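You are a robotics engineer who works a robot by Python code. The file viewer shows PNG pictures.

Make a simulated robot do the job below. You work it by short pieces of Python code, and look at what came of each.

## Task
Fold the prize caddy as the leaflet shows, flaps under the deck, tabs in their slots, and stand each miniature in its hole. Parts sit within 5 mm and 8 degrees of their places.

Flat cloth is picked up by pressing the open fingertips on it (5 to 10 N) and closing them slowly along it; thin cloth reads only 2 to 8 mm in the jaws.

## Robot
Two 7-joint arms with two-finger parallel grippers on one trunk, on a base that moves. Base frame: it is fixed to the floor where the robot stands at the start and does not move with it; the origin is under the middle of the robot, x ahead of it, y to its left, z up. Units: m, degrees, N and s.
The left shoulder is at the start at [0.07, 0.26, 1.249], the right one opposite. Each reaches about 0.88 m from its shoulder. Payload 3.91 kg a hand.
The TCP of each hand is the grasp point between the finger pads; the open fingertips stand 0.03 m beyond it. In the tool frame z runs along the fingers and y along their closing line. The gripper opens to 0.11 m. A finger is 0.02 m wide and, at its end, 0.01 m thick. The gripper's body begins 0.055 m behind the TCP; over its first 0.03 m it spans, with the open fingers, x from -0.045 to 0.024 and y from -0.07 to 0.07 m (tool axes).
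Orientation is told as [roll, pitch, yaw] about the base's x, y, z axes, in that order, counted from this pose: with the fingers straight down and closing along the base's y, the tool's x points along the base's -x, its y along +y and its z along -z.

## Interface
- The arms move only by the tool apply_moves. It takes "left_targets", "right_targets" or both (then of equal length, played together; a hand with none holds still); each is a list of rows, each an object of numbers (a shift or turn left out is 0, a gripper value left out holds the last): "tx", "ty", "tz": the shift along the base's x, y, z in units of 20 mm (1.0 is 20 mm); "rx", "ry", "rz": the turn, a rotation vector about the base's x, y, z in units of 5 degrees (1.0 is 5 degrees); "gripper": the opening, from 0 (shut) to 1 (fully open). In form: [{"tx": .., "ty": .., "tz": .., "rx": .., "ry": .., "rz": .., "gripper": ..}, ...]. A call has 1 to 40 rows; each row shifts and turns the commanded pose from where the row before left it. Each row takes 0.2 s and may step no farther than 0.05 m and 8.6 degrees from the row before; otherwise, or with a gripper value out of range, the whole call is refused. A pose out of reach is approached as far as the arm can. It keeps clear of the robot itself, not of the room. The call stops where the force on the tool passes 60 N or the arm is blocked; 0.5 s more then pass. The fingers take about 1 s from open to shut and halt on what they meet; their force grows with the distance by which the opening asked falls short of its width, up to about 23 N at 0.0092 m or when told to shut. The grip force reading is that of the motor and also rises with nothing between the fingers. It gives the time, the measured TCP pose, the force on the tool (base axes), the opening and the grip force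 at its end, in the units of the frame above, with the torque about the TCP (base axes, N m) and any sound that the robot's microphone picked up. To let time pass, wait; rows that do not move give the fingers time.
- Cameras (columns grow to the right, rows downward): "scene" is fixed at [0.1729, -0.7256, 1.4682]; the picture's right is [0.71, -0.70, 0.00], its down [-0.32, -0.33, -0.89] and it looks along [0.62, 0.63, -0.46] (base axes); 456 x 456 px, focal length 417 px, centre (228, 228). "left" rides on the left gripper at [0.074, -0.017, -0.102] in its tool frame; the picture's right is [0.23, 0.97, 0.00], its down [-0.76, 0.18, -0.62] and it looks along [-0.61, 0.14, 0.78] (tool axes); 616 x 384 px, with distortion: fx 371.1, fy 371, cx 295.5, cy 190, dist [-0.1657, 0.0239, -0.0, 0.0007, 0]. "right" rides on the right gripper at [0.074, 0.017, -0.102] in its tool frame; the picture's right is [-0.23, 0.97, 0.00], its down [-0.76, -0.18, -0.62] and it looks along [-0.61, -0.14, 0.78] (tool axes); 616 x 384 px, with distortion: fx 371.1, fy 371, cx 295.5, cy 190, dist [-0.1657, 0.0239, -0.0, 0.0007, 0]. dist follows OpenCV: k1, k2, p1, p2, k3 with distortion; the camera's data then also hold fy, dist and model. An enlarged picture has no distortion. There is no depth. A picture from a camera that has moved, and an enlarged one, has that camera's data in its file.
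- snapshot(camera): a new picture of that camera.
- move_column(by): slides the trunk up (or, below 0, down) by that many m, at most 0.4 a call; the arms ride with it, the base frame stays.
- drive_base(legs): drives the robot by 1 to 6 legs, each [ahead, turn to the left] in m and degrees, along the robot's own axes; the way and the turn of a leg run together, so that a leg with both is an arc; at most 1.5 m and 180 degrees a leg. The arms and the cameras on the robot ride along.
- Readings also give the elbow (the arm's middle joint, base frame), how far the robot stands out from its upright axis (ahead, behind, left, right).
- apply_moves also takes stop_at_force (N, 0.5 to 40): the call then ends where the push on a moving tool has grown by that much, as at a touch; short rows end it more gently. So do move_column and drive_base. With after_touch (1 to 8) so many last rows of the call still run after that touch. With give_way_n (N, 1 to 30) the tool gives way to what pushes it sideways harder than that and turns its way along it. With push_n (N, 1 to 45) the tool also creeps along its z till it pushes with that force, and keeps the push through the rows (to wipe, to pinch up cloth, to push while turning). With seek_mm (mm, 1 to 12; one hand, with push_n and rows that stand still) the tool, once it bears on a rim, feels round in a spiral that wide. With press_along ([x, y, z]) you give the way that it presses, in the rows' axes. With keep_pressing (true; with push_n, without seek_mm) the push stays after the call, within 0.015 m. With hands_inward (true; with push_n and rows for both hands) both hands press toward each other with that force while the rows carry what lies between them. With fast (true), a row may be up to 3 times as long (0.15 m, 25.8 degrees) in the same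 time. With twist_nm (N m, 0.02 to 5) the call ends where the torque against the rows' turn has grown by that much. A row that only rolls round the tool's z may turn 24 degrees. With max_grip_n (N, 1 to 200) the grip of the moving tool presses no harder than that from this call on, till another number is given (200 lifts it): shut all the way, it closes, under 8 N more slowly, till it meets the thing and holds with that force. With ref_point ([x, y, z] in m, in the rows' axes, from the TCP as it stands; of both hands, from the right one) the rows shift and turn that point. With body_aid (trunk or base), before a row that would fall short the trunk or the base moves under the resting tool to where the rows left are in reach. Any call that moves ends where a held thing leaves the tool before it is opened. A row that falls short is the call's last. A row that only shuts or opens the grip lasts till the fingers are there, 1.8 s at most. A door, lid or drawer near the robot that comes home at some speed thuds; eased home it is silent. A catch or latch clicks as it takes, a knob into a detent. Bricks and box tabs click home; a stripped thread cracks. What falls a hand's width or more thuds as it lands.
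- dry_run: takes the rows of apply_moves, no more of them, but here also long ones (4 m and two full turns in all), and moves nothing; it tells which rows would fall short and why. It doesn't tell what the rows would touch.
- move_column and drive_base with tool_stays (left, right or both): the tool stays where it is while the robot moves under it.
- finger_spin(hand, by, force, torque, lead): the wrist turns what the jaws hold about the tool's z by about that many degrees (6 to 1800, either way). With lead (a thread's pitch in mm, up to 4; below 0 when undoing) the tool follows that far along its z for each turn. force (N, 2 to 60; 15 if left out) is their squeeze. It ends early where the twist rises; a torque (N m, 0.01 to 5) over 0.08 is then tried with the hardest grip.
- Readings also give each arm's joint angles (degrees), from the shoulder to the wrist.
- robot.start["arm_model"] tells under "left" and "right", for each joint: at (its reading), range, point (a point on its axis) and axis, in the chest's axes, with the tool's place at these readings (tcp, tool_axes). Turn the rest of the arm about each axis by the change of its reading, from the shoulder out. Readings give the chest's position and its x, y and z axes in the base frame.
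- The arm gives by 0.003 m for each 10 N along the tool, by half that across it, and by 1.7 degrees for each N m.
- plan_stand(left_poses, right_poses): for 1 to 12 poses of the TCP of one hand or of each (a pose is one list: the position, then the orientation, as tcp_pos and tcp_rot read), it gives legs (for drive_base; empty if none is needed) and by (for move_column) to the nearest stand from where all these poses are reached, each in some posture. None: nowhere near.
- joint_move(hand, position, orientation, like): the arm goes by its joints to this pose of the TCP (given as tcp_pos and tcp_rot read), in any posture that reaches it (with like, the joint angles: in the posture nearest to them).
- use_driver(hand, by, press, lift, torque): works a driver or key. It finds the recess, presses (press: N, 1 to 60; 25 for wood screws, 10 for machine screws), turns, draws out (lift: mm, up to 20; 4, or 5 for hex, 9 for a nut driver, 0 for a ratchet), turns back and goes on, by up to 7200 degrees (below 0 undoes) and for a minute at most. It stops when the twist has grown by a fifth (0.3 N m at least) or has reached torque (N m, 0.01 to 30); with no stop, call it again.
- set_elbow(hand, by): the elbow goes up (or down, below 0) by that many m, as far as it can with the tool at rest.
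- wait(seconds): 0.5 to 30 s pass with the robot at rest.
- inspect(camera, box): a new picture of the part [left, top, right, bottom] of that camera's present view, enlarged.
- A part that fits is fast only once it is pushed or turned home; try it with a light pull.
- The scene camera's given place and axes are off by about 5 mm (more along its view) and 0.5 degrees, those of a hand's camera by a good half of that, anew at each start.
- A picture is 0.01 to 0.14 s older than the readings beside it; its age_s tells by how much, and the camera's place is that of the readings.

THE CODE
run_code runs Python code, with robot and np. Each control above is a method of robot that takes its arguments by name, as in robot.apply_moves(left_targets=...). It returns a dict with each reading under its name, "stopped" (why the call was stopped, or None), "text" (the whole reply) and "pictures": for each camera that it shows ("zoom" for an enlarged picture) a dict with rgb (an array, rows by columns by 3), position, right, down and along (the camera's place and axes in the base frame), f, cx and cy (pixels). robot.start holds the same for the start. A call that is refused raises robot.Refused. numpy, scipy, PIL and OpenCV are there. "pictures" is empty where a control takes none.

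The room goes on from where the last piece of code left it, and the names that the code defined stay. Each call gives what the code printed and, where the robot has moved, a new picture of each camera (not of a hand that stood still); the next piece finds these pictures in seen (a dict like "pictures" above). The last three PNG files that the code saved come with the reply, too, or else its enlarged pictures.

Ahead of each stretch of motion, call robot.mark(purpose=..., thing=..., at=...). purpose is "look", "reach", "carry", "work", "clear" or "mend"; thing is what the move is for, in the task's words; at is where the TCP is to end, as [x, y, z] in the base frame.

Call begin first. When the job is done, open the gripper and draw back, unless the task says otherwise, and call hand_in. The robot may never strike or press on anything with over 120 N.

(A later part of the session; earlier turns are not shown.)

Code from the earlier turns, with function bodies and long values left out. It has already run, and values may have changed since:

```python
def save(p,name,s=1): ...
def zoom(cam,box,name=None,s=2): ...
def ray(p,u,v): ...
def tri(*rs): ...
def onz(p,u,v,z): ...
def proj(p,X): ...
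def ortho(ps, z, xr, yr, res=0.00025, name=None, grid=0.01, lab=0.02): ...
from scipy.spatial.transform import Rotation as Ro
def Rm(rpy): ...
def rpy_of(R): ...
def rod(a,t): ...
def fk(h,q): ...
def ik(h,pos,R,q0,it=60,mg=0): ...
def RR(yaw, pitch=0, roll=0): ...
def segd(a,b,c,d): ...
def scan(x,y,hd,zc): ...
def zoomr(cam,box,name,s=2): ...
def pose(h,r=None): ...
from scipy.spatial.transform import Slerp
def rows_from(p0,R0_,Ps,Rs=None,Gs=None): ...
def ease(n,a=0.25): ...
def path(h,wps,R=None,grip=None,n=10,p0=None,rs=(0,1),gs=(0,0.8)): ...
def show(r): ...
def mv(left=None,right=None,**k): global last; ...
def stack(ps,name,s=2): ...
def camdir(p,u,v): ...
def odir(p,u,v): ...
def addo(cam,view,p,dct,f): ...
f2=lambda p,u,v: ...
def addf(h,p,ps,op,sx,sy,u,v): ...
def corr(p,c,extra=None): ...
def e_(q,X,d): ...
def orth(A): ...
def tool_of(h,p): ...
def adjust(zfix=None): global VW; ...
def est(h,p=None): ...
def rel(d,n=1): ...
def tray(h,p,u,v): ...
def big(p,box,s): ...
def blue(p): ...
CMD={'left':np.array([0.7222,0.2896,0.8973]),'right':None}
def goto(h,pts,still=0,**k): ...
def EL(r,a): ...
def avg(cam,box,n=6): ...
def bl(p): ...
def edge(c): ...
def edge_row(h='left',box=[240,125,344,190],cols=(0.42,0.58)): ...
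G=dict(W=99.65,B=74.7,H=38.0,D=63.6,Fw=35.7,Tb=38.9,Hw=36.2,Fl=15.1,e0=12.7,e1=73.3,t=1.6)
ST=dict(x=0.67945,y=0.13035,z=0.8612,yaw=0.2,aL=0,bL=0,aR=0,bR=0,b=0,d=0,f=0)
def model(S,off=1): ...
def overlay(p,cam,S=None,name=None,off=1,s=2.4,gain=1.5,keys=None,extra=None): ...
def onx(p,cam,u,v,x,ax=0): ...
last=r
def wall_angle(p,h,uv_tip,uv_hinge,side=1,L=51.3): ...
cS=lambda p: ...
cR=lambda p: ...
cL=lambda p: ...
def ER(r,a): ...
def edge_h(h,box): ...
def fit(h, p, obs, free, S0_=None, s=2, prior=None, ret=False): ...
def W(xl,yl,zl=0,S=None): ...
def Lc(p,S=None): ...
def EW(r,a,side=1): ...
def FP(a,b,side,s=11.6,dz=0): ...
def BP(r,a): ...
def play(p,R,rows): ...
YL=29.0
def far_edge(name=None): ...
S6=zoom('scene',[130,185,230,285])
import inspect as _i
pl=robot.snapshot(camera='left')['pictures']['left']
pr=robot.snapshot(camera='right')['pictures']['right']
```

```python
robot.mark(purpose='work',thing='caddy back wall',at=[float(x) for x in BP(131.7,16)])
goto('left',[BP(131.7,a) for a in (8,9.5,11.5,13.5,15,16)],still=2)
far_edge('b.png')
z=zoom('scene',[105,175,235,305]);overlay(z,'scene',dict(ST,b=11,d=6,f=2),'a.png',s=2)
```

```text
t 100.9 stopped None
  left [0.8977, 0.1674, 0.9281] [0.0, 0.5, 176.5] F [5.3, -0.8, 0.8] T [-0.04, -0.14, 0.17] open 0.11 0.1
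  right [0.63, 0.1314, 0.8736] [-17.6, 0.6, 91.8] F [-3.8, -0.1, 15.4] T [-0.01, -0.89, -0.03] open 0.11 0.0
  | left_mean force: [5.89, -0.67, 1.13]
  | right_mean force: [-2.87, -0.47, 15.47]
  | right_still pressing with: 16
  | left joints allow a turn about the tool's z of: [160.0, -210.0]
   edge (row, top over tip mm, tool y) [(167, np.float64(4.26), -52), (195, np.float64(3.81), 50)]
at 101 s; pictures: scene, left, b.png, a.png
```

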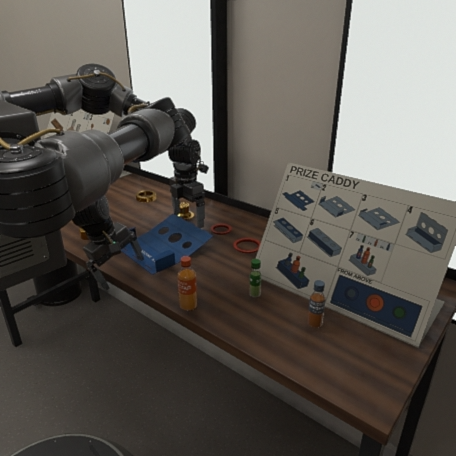

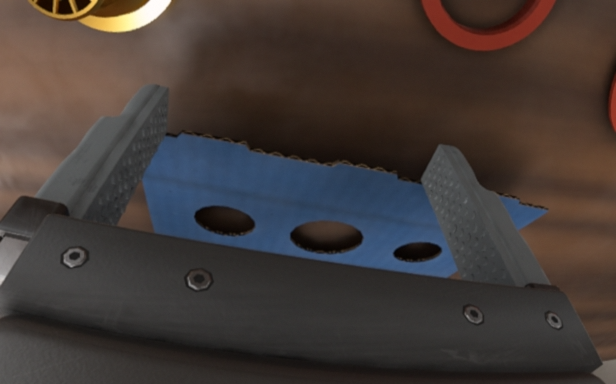

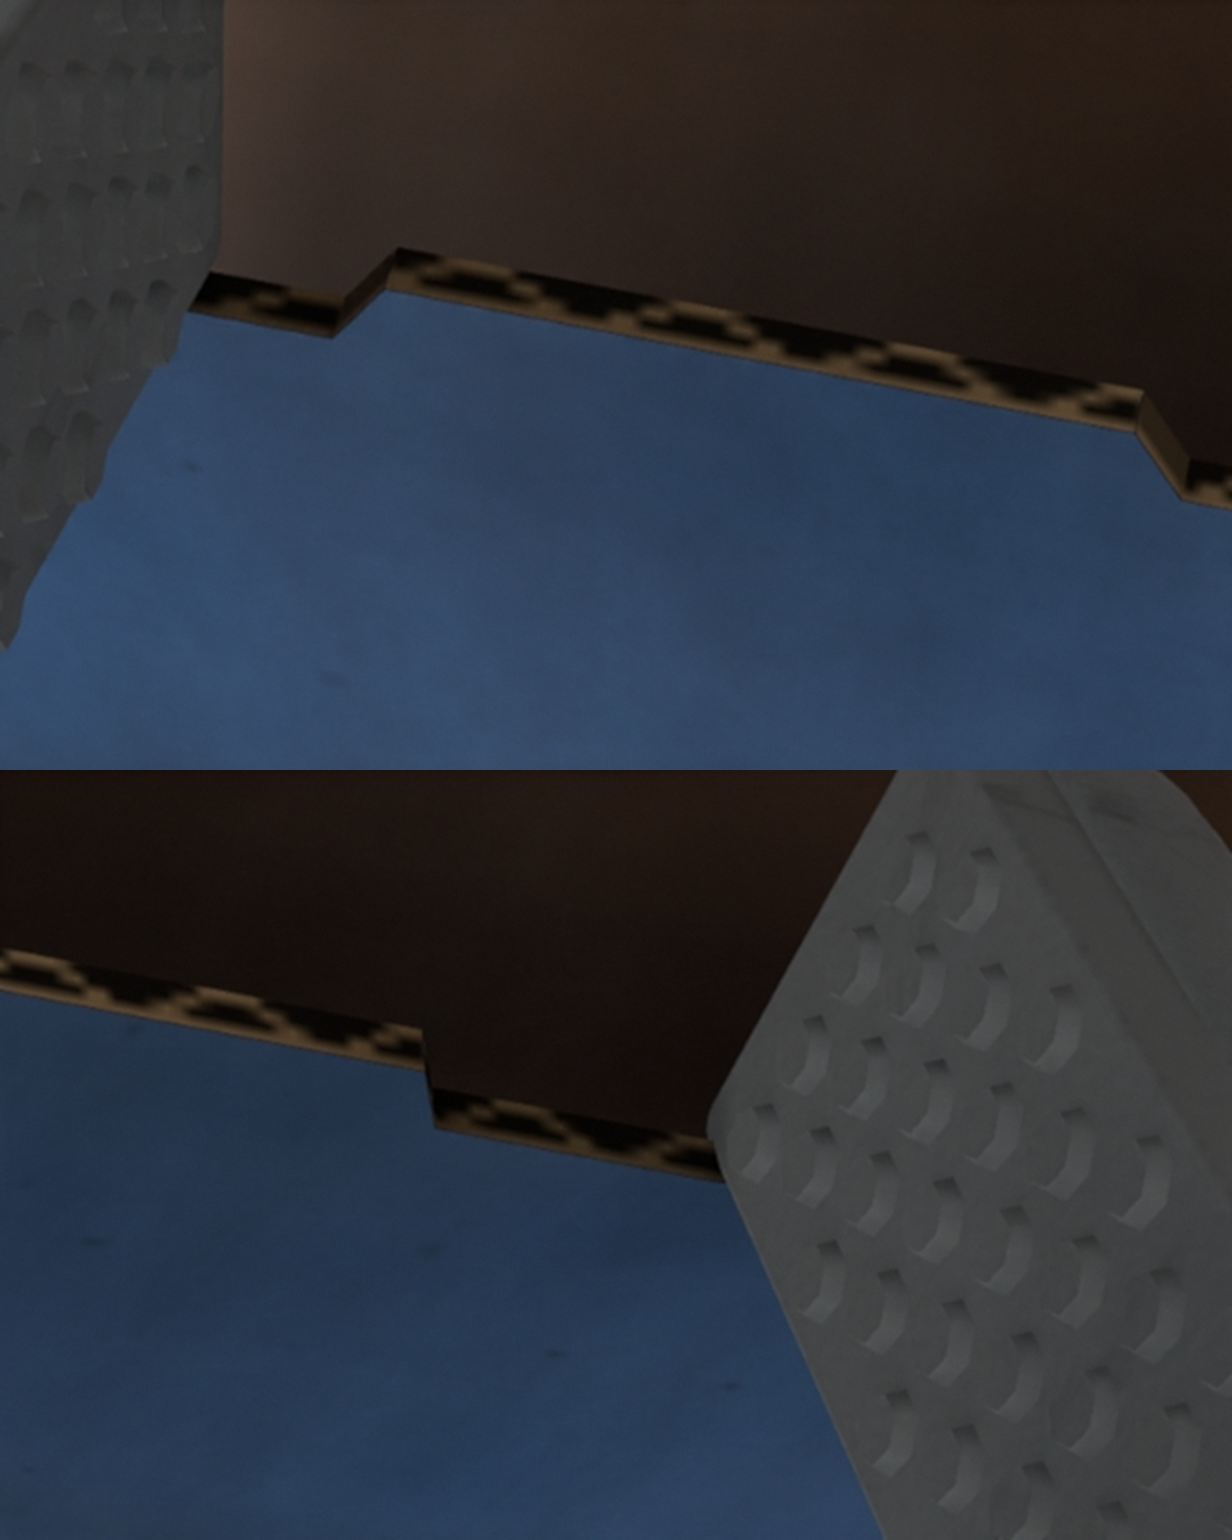

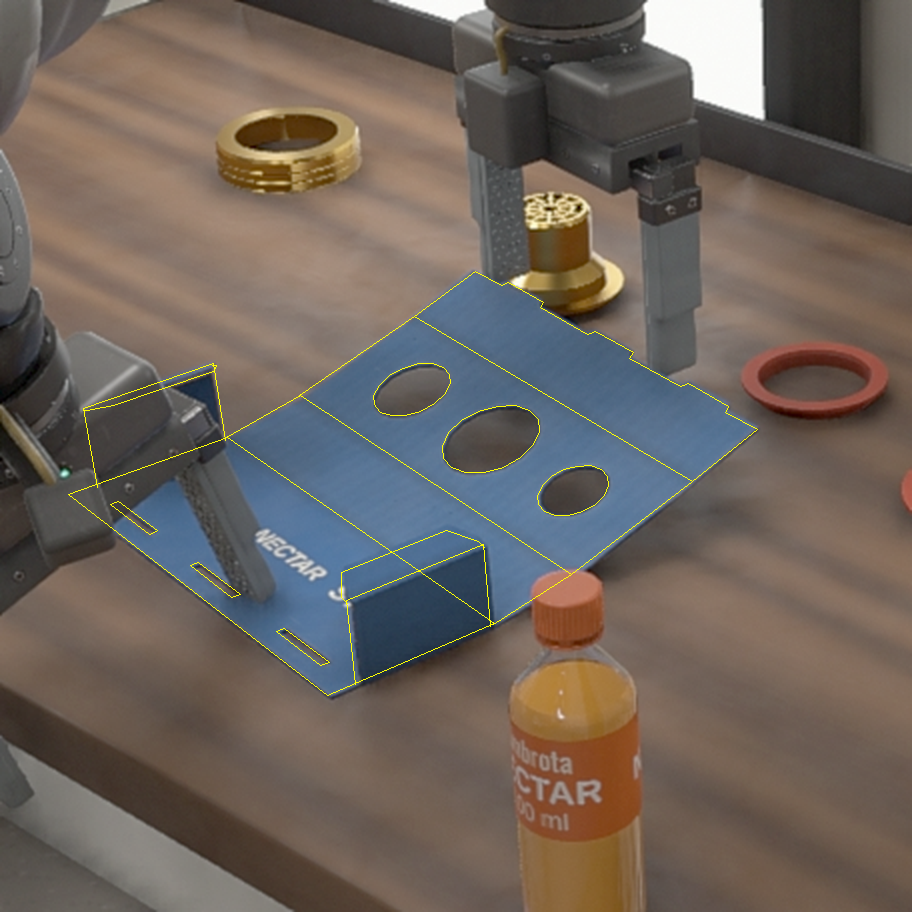

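```python
robot.mark(purpose='work',thing='caddy back wall',at=[float(x) for x in BP(131.5,45)])
goto('left',[BP(r,a) for r,a in ((131.8,17.5),(132,20),(132.2,23),(132.3,26.5),(132.3,30),(132.2,33.5),(132.1,37),(131.9,40.5),(131.7,43.5),(131.5,45))],still=2)
z=zoom('scene',[95,165,225,295]);overlay(z,'scene',dict(ST,b=40,d=6,f=2),'a.png',s=2)
```

```text
t 103.5 stopped None
  left [0.8622, 0.17, 0.983] [0.1, 0.3, 176.6] F [2.9, 0.0, 0.4] T [-0.06, -0.06, 0.15] open 0.11 0.0
  right [0.6299, 0.1314, 0.8736] [-17.6, 0.6, 91.8] F [-2.0, 0.0, 15.1] T [0.03, -0.93, -0.01] open 0.11 0.0
  | left_mean force: [2.4, -0.76, 0.72]
  | right_mean force: [-2.51, 0.24, 14.64]
  | right_still pressing with: 16
  | left joints allow a turn about the tool's z of: [170.0, -190.0]
at 104 s; pictures: scene, left, a.png
```

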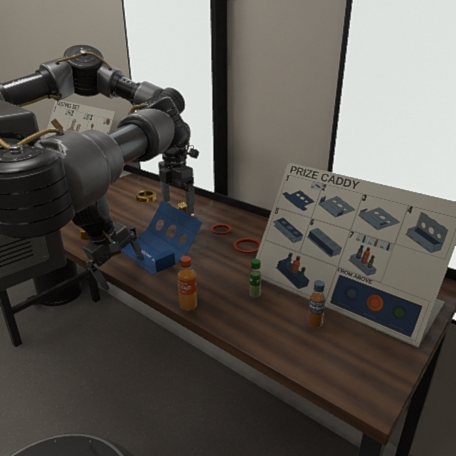

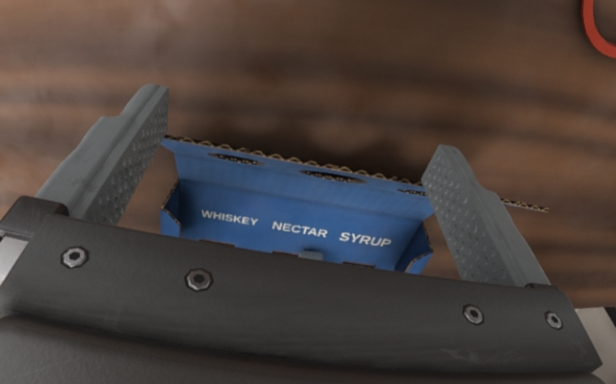

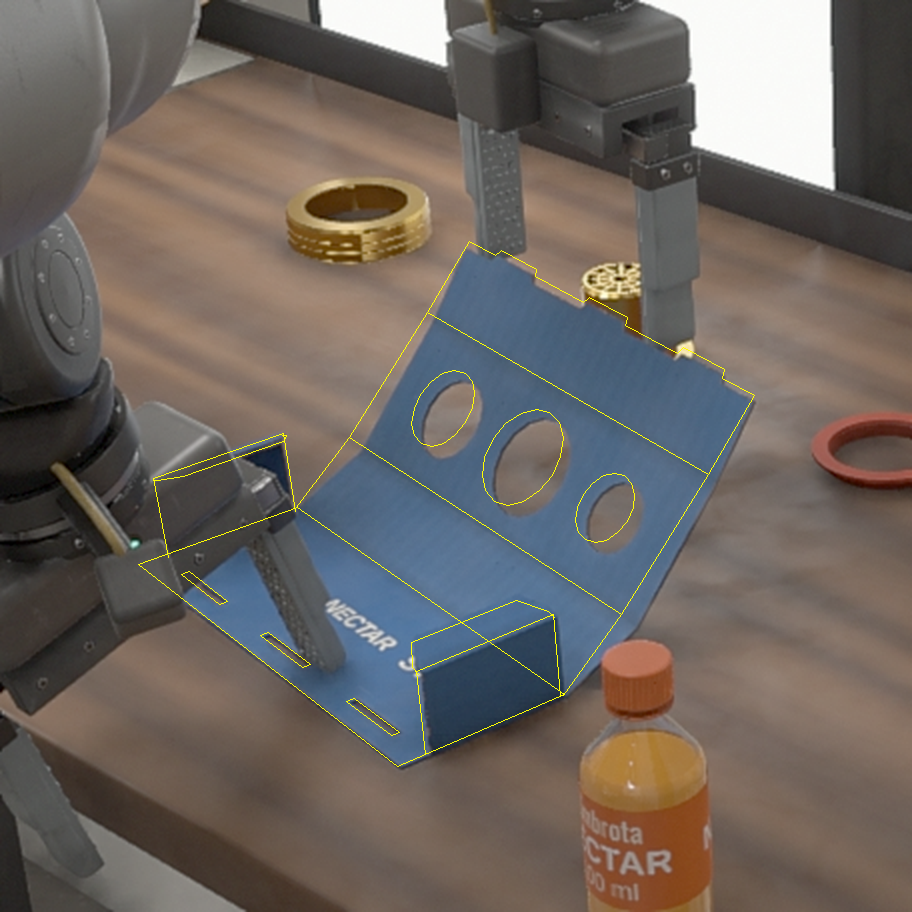

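```python
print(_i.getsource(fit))
z1=z
S1=fit('scene',z1,[('back',1,1,637,630),('back',2,1,362,450),('deck',1,1,720,480),('front',1,1,753,399),('front',14,1,470,246)],['b','d','f'],dict(ST,b=30,d=20,f=3),2)
print(S1)
overlay(z1,'scene',S1,'a.png',s=2)
far_edge('b.png')
print(Lc(last['left_tcp_pos']),Lc(CMD['left']))
```

```text
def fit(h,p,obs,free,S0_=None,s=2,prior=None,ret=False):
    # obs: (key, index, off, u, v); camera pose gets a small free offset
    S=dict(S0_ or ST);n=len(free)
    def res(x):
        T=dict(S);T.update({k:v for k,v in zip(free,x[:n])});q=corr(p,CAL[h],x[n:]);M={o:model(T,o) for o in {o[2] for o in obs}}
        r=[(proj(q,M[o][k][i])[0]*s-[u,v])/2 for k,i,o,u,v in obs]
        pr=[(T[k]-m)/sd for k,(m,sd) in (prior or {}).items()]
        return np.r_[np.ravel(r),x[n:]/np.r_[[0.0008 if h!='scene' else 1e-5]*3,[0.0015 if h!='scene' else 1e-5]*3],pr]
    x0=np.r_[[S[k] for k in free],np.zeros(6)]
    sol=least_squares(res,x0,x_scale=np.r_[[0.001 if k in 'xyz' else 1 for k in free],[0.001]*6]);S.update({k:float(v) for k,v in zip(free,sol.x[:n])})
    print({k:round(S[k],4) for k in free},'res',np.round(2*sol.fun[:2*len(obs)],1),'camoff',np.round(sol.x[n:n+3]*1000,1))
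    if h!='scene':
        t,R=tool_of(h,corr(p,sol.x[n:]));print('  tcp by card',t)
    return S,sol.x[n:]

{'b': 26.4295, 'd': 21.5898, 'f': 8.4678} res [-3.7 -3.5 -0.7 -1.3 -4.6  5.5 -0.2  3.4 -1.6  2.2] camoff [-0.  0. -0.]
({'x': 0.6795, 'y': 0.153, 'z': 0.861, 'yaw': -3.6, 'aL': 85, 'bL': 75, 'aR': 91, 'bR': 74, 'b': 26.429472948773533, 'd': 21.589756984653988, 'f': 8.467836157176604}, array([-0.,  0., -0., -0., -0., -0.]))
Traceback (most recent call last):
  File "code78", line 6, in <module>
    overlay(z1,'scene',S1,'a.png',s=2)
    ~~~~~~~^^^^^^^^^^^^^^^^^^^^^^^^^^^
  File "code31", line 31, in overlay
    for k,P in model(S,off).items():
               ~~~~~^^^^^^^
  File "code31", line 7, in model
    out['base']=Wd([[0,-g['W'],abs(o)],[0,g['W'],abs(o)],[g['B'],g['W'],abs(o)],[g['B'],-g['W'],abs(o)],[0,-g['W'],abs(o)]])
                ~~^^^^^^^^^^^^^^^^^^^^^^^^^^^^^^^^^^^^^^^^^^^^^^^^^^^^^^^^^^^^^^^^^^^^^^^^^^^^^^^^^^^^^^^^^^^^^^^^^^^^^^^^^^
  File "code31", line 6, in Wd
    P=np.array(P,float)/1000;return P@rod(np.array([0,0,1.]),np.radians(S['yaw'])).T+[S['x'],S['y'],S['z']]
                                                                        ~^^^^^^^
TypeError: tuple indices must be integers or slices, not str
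at 104 s; pictures: none, as the robot has not moved
```

```python
S1=S1[0] if isinstance(S1,tuple) else S1
za=zoom('scene',[130,190,206,266]);save(za,'a.png',2.4);overlay(za,'scene',S1,'b.png',s=2.4)
pl=zoom('left',[140,90,348,220]);overlay(pl,'left',S1,'c.png',s=2)
far_edge()
print(Lc(last['left_tcp_pos']),Lc(CMD['left']))
```

```text
edge (row, top over tip mm, tool y) [(185, np.float64(6.45), -51), (209, np.float64(5.7), 50)]
[181.272   28.4383 122.    ] [177.6845  29.     122.0845]
at 104 s; pictures: a.png, b.png, c.png
```

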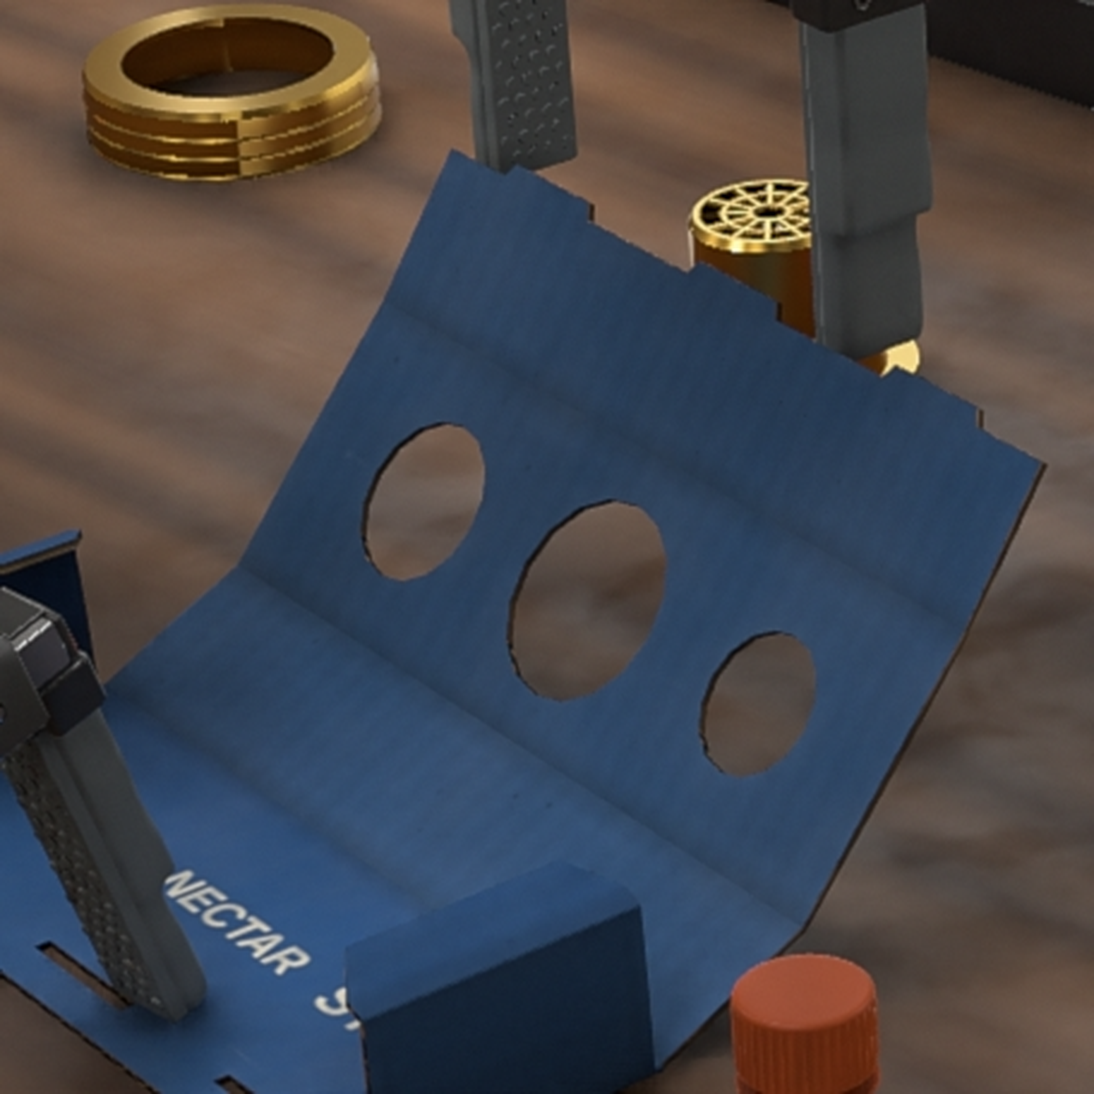

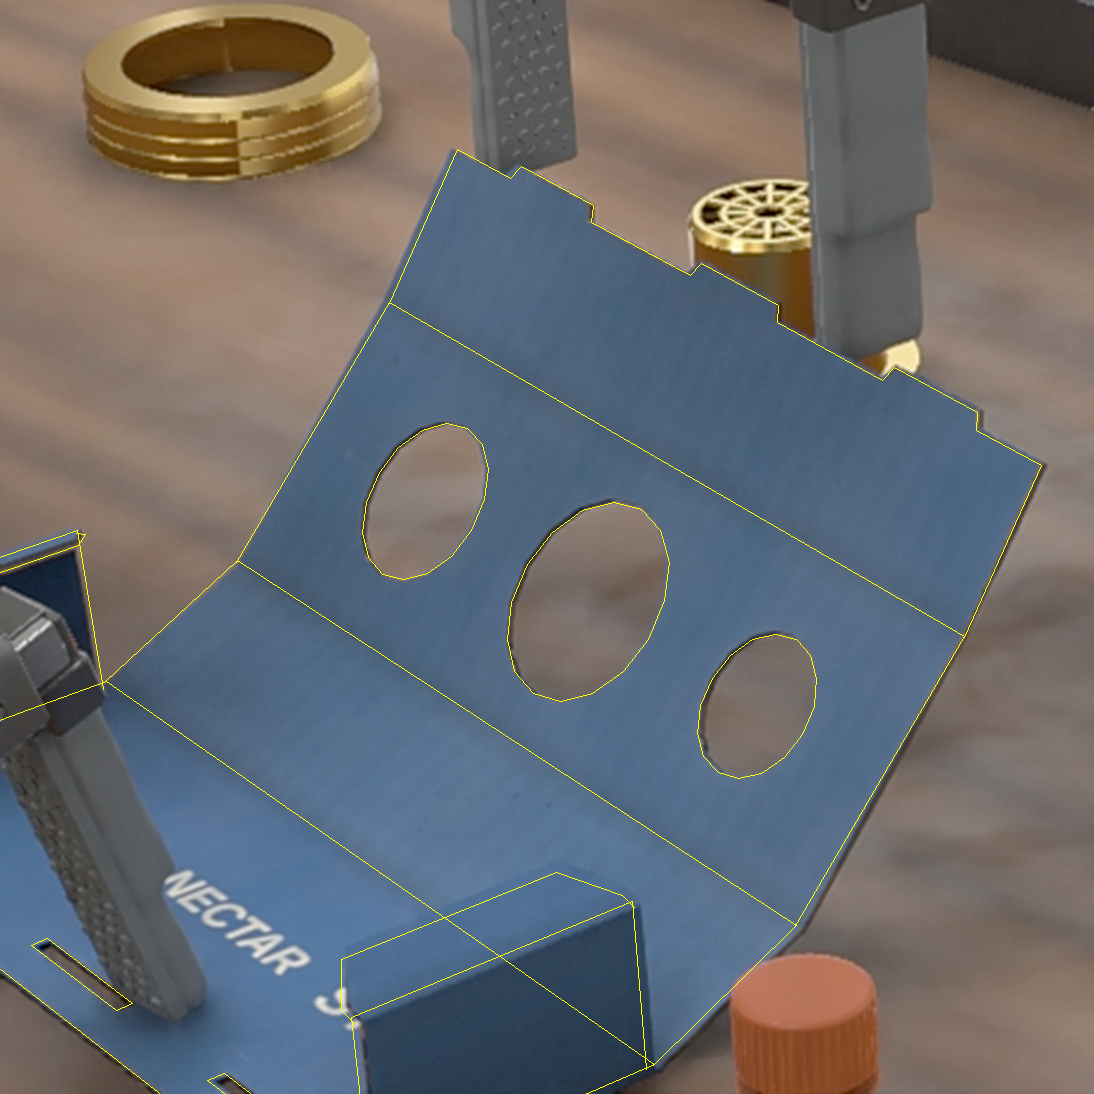

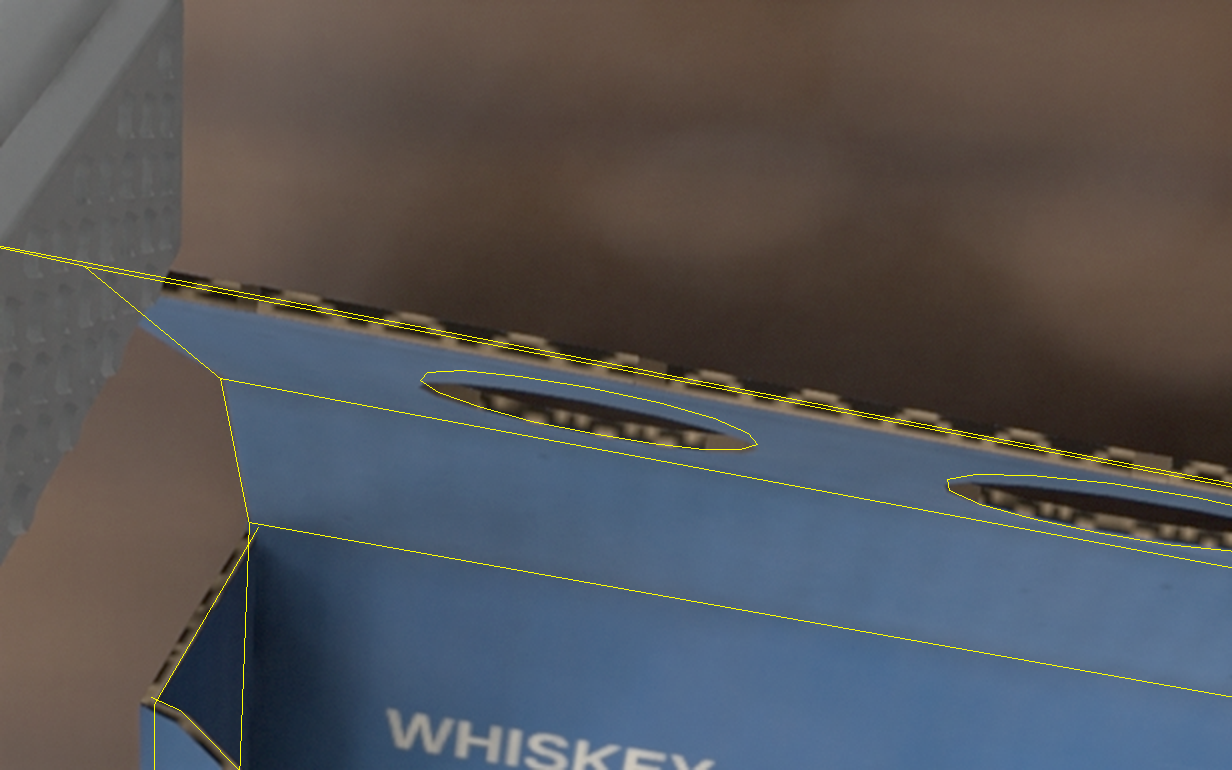

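```python
ST['y']=0.152
def LE(x,z,y=None): return W(x+8.2,(YL+1) if y is None else y,z+30)   # commanded left TCP for the finger's leading bottom edge at local (x,z)
print(Lc(CMD['left'])-[8.2,0,30])
wps=[LE(*q) for q in ((151.5,107.3),(131.8,118.7),(110.5,124.5),(92,122),(76,110.5),(64,97.5),(58,90))]
rows=path('left',wps,n=18,p0=CMD['left'])
d=robot.dry_run(left_targets=rows);print(d['text'][:400])
robot.mark(purpose='work',thing='caddy back wall',at=[float(x) for x in wps[-1]])
mv(left=rows+[{}]*2);CMD['left']=wps[-1]
z=zoom('scene',[85,165,215,295]);overlay(z,'scene',dict(ST,b=86,d=26,f=0),'a.png',s=2)
```

```text
[169.4218  29.998   92.0845]
every row is in reach
t 108.2 stopped None
  left [0.7512, 0.1769, 0.9799] [0.0, 0.1, 176.2] F [0.2, 0.1, 0.5] T [-0.02, -0.05, 0.06] open 0.11 0.1
  right [0.6299, 0.1313, 0.8734] [-17.7, 0.5, 91.8] F [-3.9, -2.3, 16.3] T [0.1, -0.99, -0.07] open 0.11 0.0
  | left_mean force: [0.88, 0.12, 0.23]
  | right_mean force: [-3.54, -1.71, 15.81]
  | right_still pressing with: 16
  | left joints allow a turn about the tool's z of: [180.0, -170.0]
at 108 s; pictures: scene, left, a.png
```

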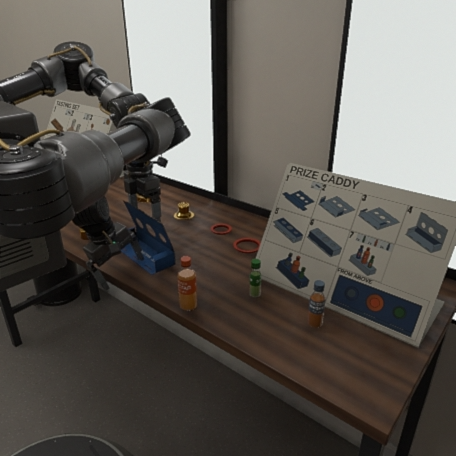

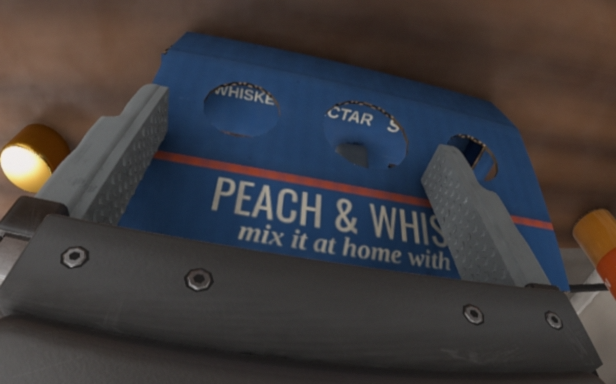

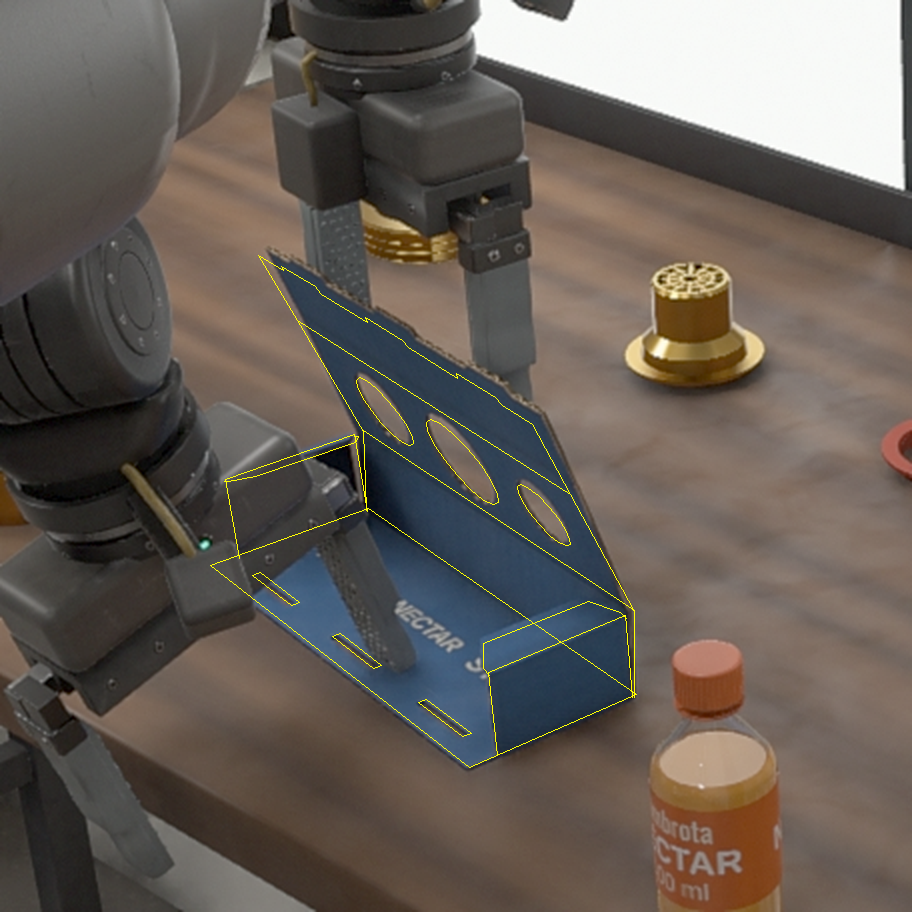

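```python
print(Lc(last['left_tcp_pos']),Lc(CMD['left']))
def LE(x,z,y=None): return W(x+6.7,(YL+1) if y is None else y,z+30.7)
def DK(s,d):
    a=np.radians(90+d);return LE(74.7+s*np.cos(a)+np.sin(a),38+s*np.sin(a)-np.cos(a))
wps=[DK(52.5,28),DK(51.3,37),DK(50,45)]
rows=path('left',wps,n=7,p0=CMD['left'])
robot.mark(purpose='work',thing='caddy deck',at=[float(x) for x in wps[-1]])
mv(left=rows+[{}]*2);CMD['left']=wps[-1]
print(Lc(last['left_tcp_pos']),Lc(CMD['left']))
z=zoom('scene',[85,175,195,285],'b.png');overlay(z,'scene',dict(ST,b=90,d=45,f=0),'a.png',s=2)
```

```text
[ 69.995   29.3529 118.9   ] [ 66.2  30.  120. ]
t 110.1 stopped None
  left [0.7327, 0.1789, 0.9652] [0.1, 0.1, 176.3] F [2.5, 0.5, 1.3] T [-0.08, -0.03, 0.1] open 0.11 0.1
  right [0.63, 0.1314, 0.8734] [-17.8, 0.6, 91.7] F [-3.0, -1.8, 16.1] T [0.08, -0.96, -0.05] open 0.11 0.1
  | left_mean force: [1.75, -0.24, 1.85]
  | right_mean force: [-3.29, -2.05, 16.21]
  | right_still pressing with: 16
  | left joints allow a turn about the tool's z of: [180.0, -160.0]
[ 51.406   30.1874 104.2   ] [ 46.7518  30.     104.7624]
at 110 s; pictures: scene, left, b.png, a.png
```

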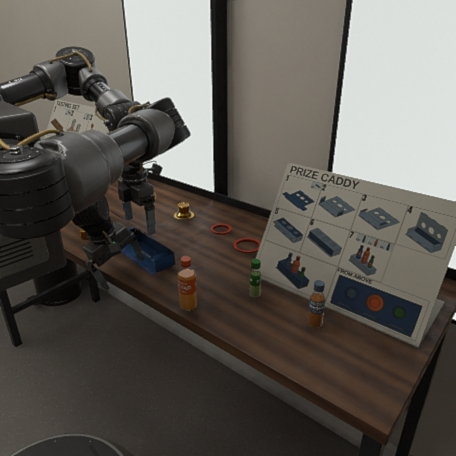

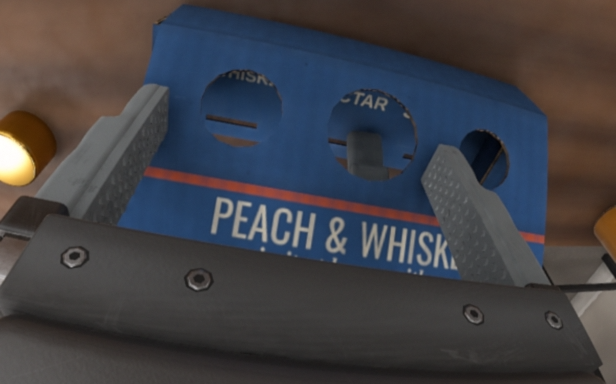

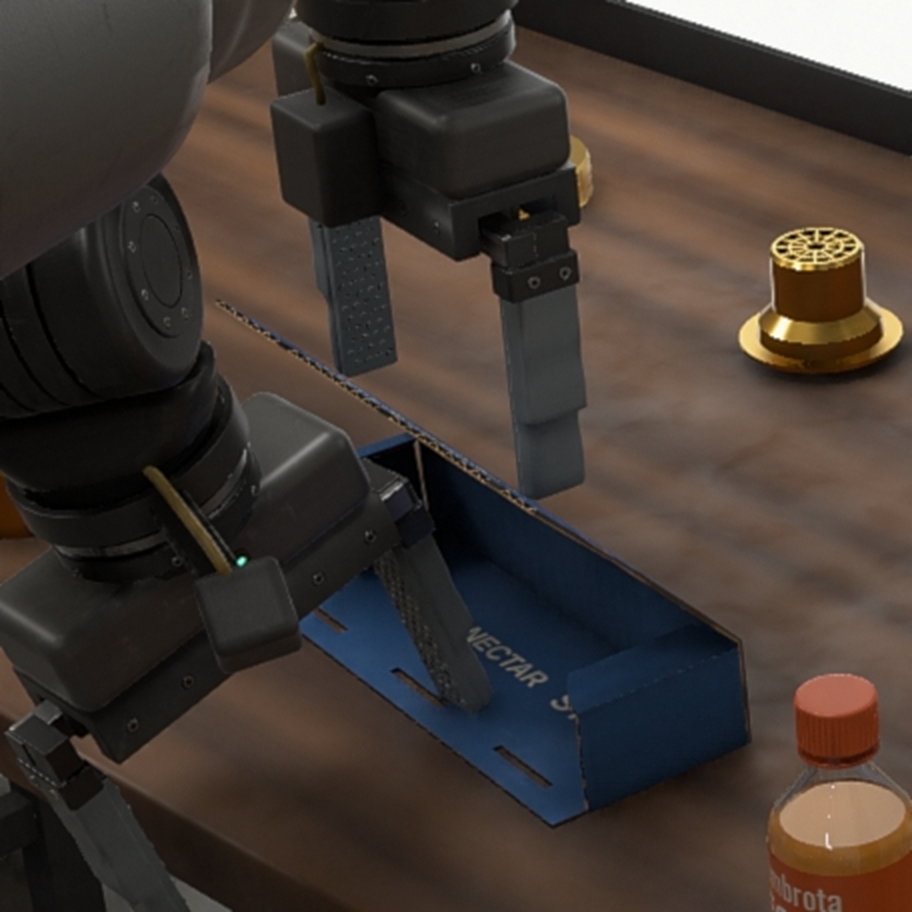

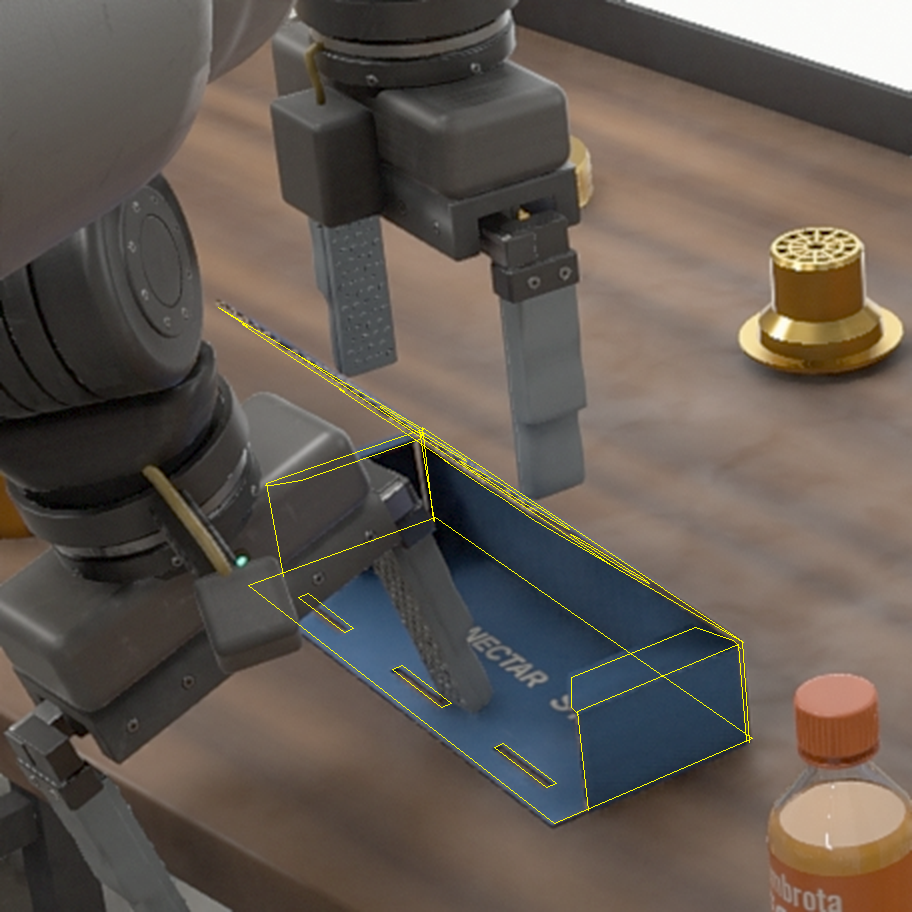

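```python
Rz=lambda a: rod(np.array([0,0,1.]),np.radians(a))
RSTR=Rz(ST['yaw'])@RR(90,0,15)
pr0=np.array(last['right_tcp_pos'])-[0,0,0.006];Rr0=RR(92,-16)
D=np.array([(0,0,0),(-1,0,8),(-10,-1,15),(-27,-4,19),(-45,-11,24),(-58,-22,33),(-65,-35,47),(-67,-47,63),(-66,-57,77),(-63,-63,87),(-60,-66,92),(-59,-67,93)])/1000
fr=[0,0,0,0,0.03,0.14,0.32,0.52,0.72,0.88,0.97,1]
Rs=Slerp([0,1],Ro.from_matrix([Rr0,RSTR]))(fr).as_matrix()
Gs=[None]*8+[0.088]*4
rr=rows_from(pr0,Rr0,pr0+D,Rs,Gs)
dd=[46.5,48.5,51,55,60,66,72,77,81,84,85.5,86];ss=[49.6,49.1,48.7,48.4,48.2,48,48,48,48,48,48,48]
PL=[DK(s,d) for s,d in zip(ss,dd)]
rl=rows_from(CMD['left'],None,PL)
for P,R,d in zip(pr0+D,Rs,dd):
    sg=np.sign(R[0,1])
    pts=np.array([Lc(P+R@np.array([x,sg*y,z])/1000) for x in (-10,10) for y,z in [(65,30),(67,0),(69,-25),(70,-55),(70,-75),(52,-115)]])
    a=np.radians(90+d);u=np.array([np.cos(a),np.sin(a)]);q=pts[:,[0,2]]-[74.7,38];t=np.clip(q@u,0,102.5)
    print(d,'clear',np.linalg.norm(q-t[:,None]*u,axis=1).min().round(1),'inner tip',Lc(P+R@np.array([0,sg*55,30])/1000).round(0),'outer tip',Lc(P+R@np.array([0,-sg*55,30])/1000).round(0))
print(robot.dry_run(left_targets=rl,right_targets=rr)['text'])
# and on to the straddle
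ext=[W(0,-88,98),W(33.5,-88,85),W(33.5,-88,42),W(43,-88,42)]
rr2=rows_from(pr0+D[-1],None,ext)
print(robot.dry_run(left_targets=rl+[{}]*4,right_targets=rr+rr2)['text'])
```

```text
46.5 clear 8.6 inner tip [ 13. -18.  -7.] outer tip [-92. -28. -38.]
48.5 clear 0.1 inner tip [ 12. -18.   1.] outer tip [-93. -28. -30.]
51 clear 7.1 inner tip [  3. -20.   8.] outer tip [-102.  -30.  -23.]
55 clear 12.8 inner tip [-14. -24.  12.] outer tip [-119.  -34.  -19.]
60 clear 24.1 inner tip [-32. -32.  16.] outer tip [-137.  -42.  -13.]
66 clear 23.9 inner tip [-44. -43.  23.] outer tip [-151.  -52.   -3.]
72 clear 22.0 inner tip [-51. -57.  35.] outer tip [-159.  -63.   14.]
77 clear 22.0 inner tip [-54. -69.  47.] outer tip [-163.  -73.   32.]
81 clear 16.8 inner tip [-53. -78.  58.] outer tip [-163.  -80.   50.]
84 clear 20.7 inner tip [-51. -83.  66.] outer tip [-161.  -84.   62.]
85.5 clear 24.1 inner tip [-49. -86.  70.] outer tip [-159.  -86.   69.]
86 clear 24.9 inner tip [-48. -86.  70.] outer tip [-158.  -86.   70.]
every row is in reach
every row is in reach
at 110 s; pictures: scene
```

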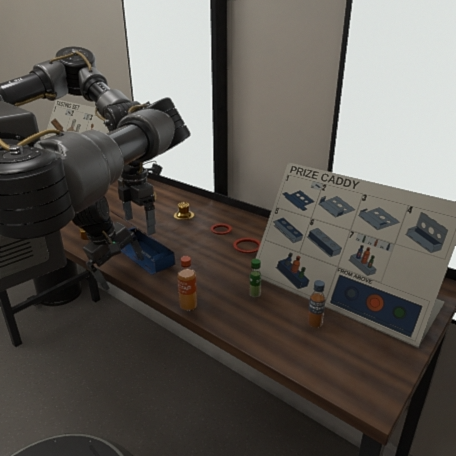

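```python
D=np.array([(-0.5,0,2),(-3,0.5,8.5),(-13,-1,14.5),(-29,-4,19),(-45,-11,24),(-57,-22,33),(-63,-35,47),(-64,-47,63),(-62,-57,77),(-58,-63,87),(-54,-66,93),(-52,-67,95)])/1000
rr=rows_from(pr0,Rr0,pr0+D,Rs,Gs)
dd=[46.2,47.8,50.5,55,60,66,72,77,81,84,85.5,86]
PL=[DK(s,d) for s,d in zip(ss,dd)]
rl=rows_from(CMD['left'],None,PL)
robot.mark(purpose='work',thing='caddy deck',at=[float(x) for x in PL[-1]])
mv(left=rl+[{}]*2,right=rr+[{}]*2);CMD['left']=PL[-1];CMD['right']=pr0+D[-1]
for h in CMD: print(h,Lc(last[h+'_tcp_pos']),Lc(CMD[h]))
print(rpy_of(RSTR))
z=zoom('scene',[85,175,195,285],'b.png');overlay(z,'scene',dict(ST,b=90,d=86,f=0),'a.png',s=2,off=-1)
```

```text
t 113.6 stopped None
  left [0.7175, 0.179, 0.9332] [-0.1, 0.0, 176.2] F [0.4, -0.2, 0.0] T [-0.02, 0.01, 0.01] open 0.11 0.0
  right [0.5772, 0.0636, 0.9637] [0.0, -14.7, 86.2] F [0.2, 0.5, -0.4] T [0.0, 0.03, 0.0] open 0.0875 0.1
  | left_mean force: [-0.03, 0.02, -0.01]
  | right_mean force: [0.03, 0.09, 0.02]
  | left joints allow a turn about the tool's z of: [180.0, -160.0]
  | right joints allow a turn about the tool's z of: [30.0, -300.0]
left [36.2297 29.3328 72.2   ] [33.5867 30.     73.0459]
right [-96.5475 -94.649  102.7   ] [-95.7993 -93.8004 101.4   ]
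[  0.  -15.   86.4]
at 114 s; pictures: scene, right, left, b.png, a.png
```

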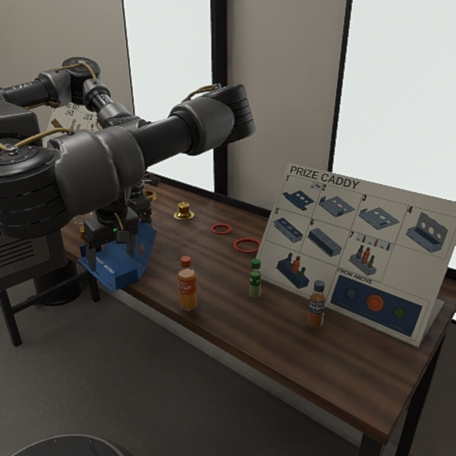

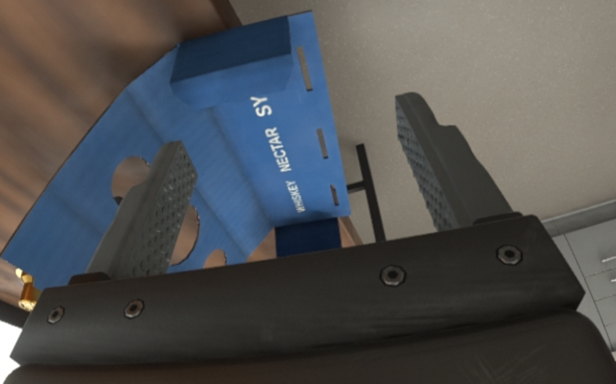

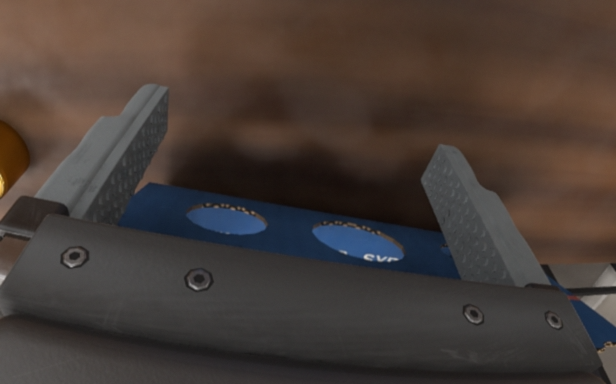

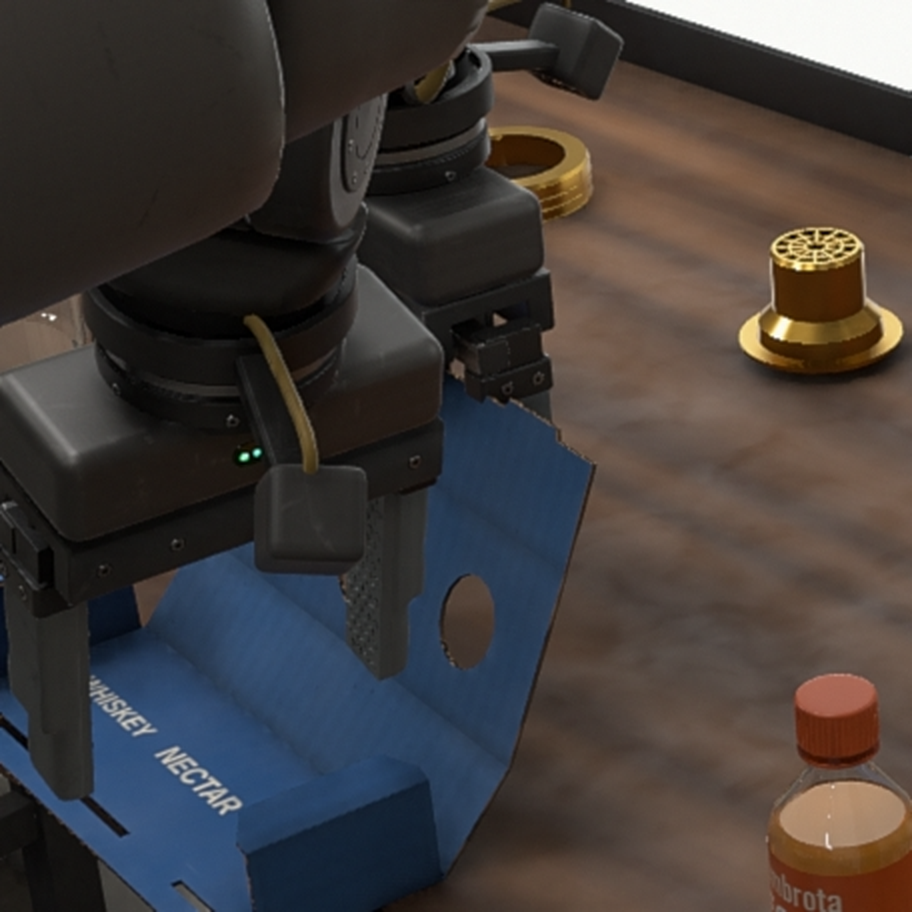

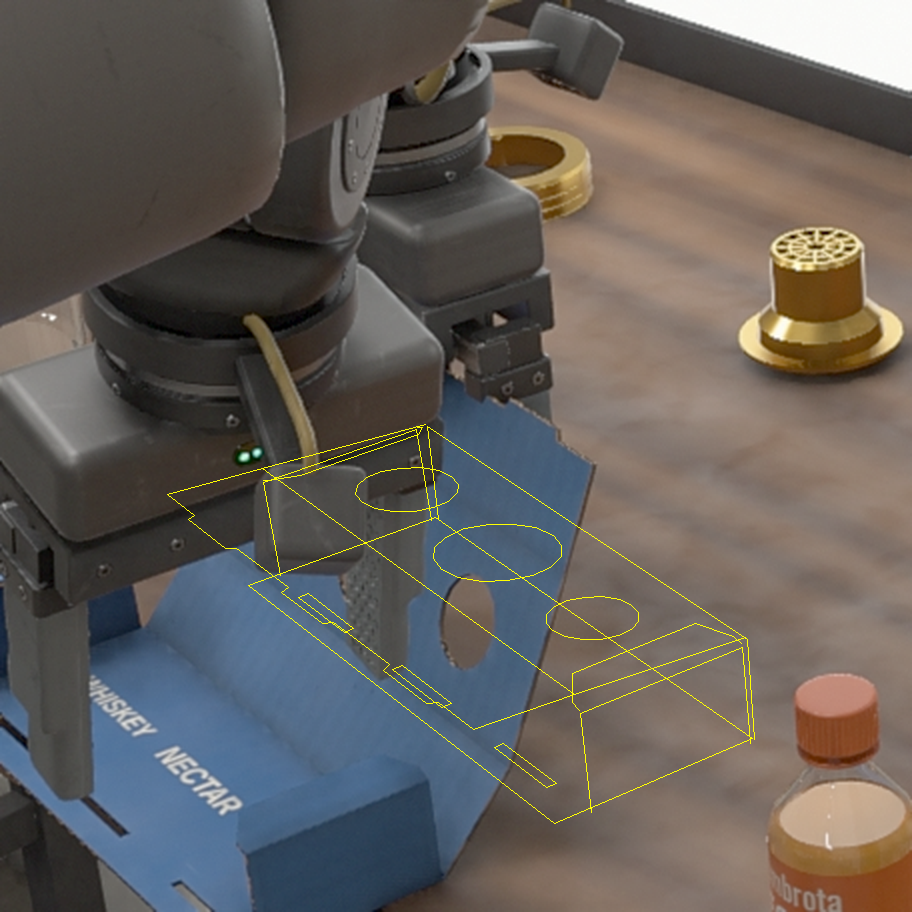

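```python
zs=zoom('scene',[72,205,167,300],'a.png',2.4)
pr=robot.snapshot(camera='right')['pictures']['right'];save(pr,'b.png',2)
pl=robot.snapshot(camera='left')['pictures']['left'];save(pl,'c.png',2)
print(last['text'])
```

```text
time: 113.6
left_tcp_pos: [0.7175, 0.179, 0.9332]
left_tcp_rot: [-0.1, 0.0, 176.2]
left_contact_force: [0.4, -0.2, 0.0]
left_mean force: [-0.03, 0.02, -0.01]
left_torque: [-0.02, 0.01, 0.01]
left_opening: 0.11
left_grip_force: 0.0
left_joint angles: [99.5, 10.8, -115.2, 114.2, -65.0, -0.7, 7.7]
left_elbow: [0.7346, 0.3876, 1.2999]
right_tcp_pos: [0.5772, 0.0636, 0.9637]
right_tcp_rot: [0.0, -14.7, 86.2]
right_contact_force: [0.2, 0.5, -0.4]
right_mean force: [0.03, 0.09, 0.02]
right_torque: [0.0, 0.03, 0.0]
right_opening: 0.0875
right_grip_force: 0.1
right_joint angles: [97.7, 2.8, -106.5, 139.9, -63.3, -18.1, 136.0]
right_elbow: [0.7296, -0.1629, 1.2925]
left joints allow a turn about the tool's z of: [180.0, -160.0]
right joints allow a turn about the tool's z of: [30.0, -300.0]
trunk travel left (down, up): [-0.76, 0.18]
robot x, y, heading: [0.2862, 0.0884, -0.6]
stands out: [0.533, 0.284, 0.377, 0.329]
chest position: [0.286, 0.0913, 1.2499]
chest axes: [[1.0, -0.0077, -0.0002], [0.0077, 1.0, 0.0], [0.0002, 0.0, 1.0]]
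at 114 s; pictures: a.png, b.png, c.png
```

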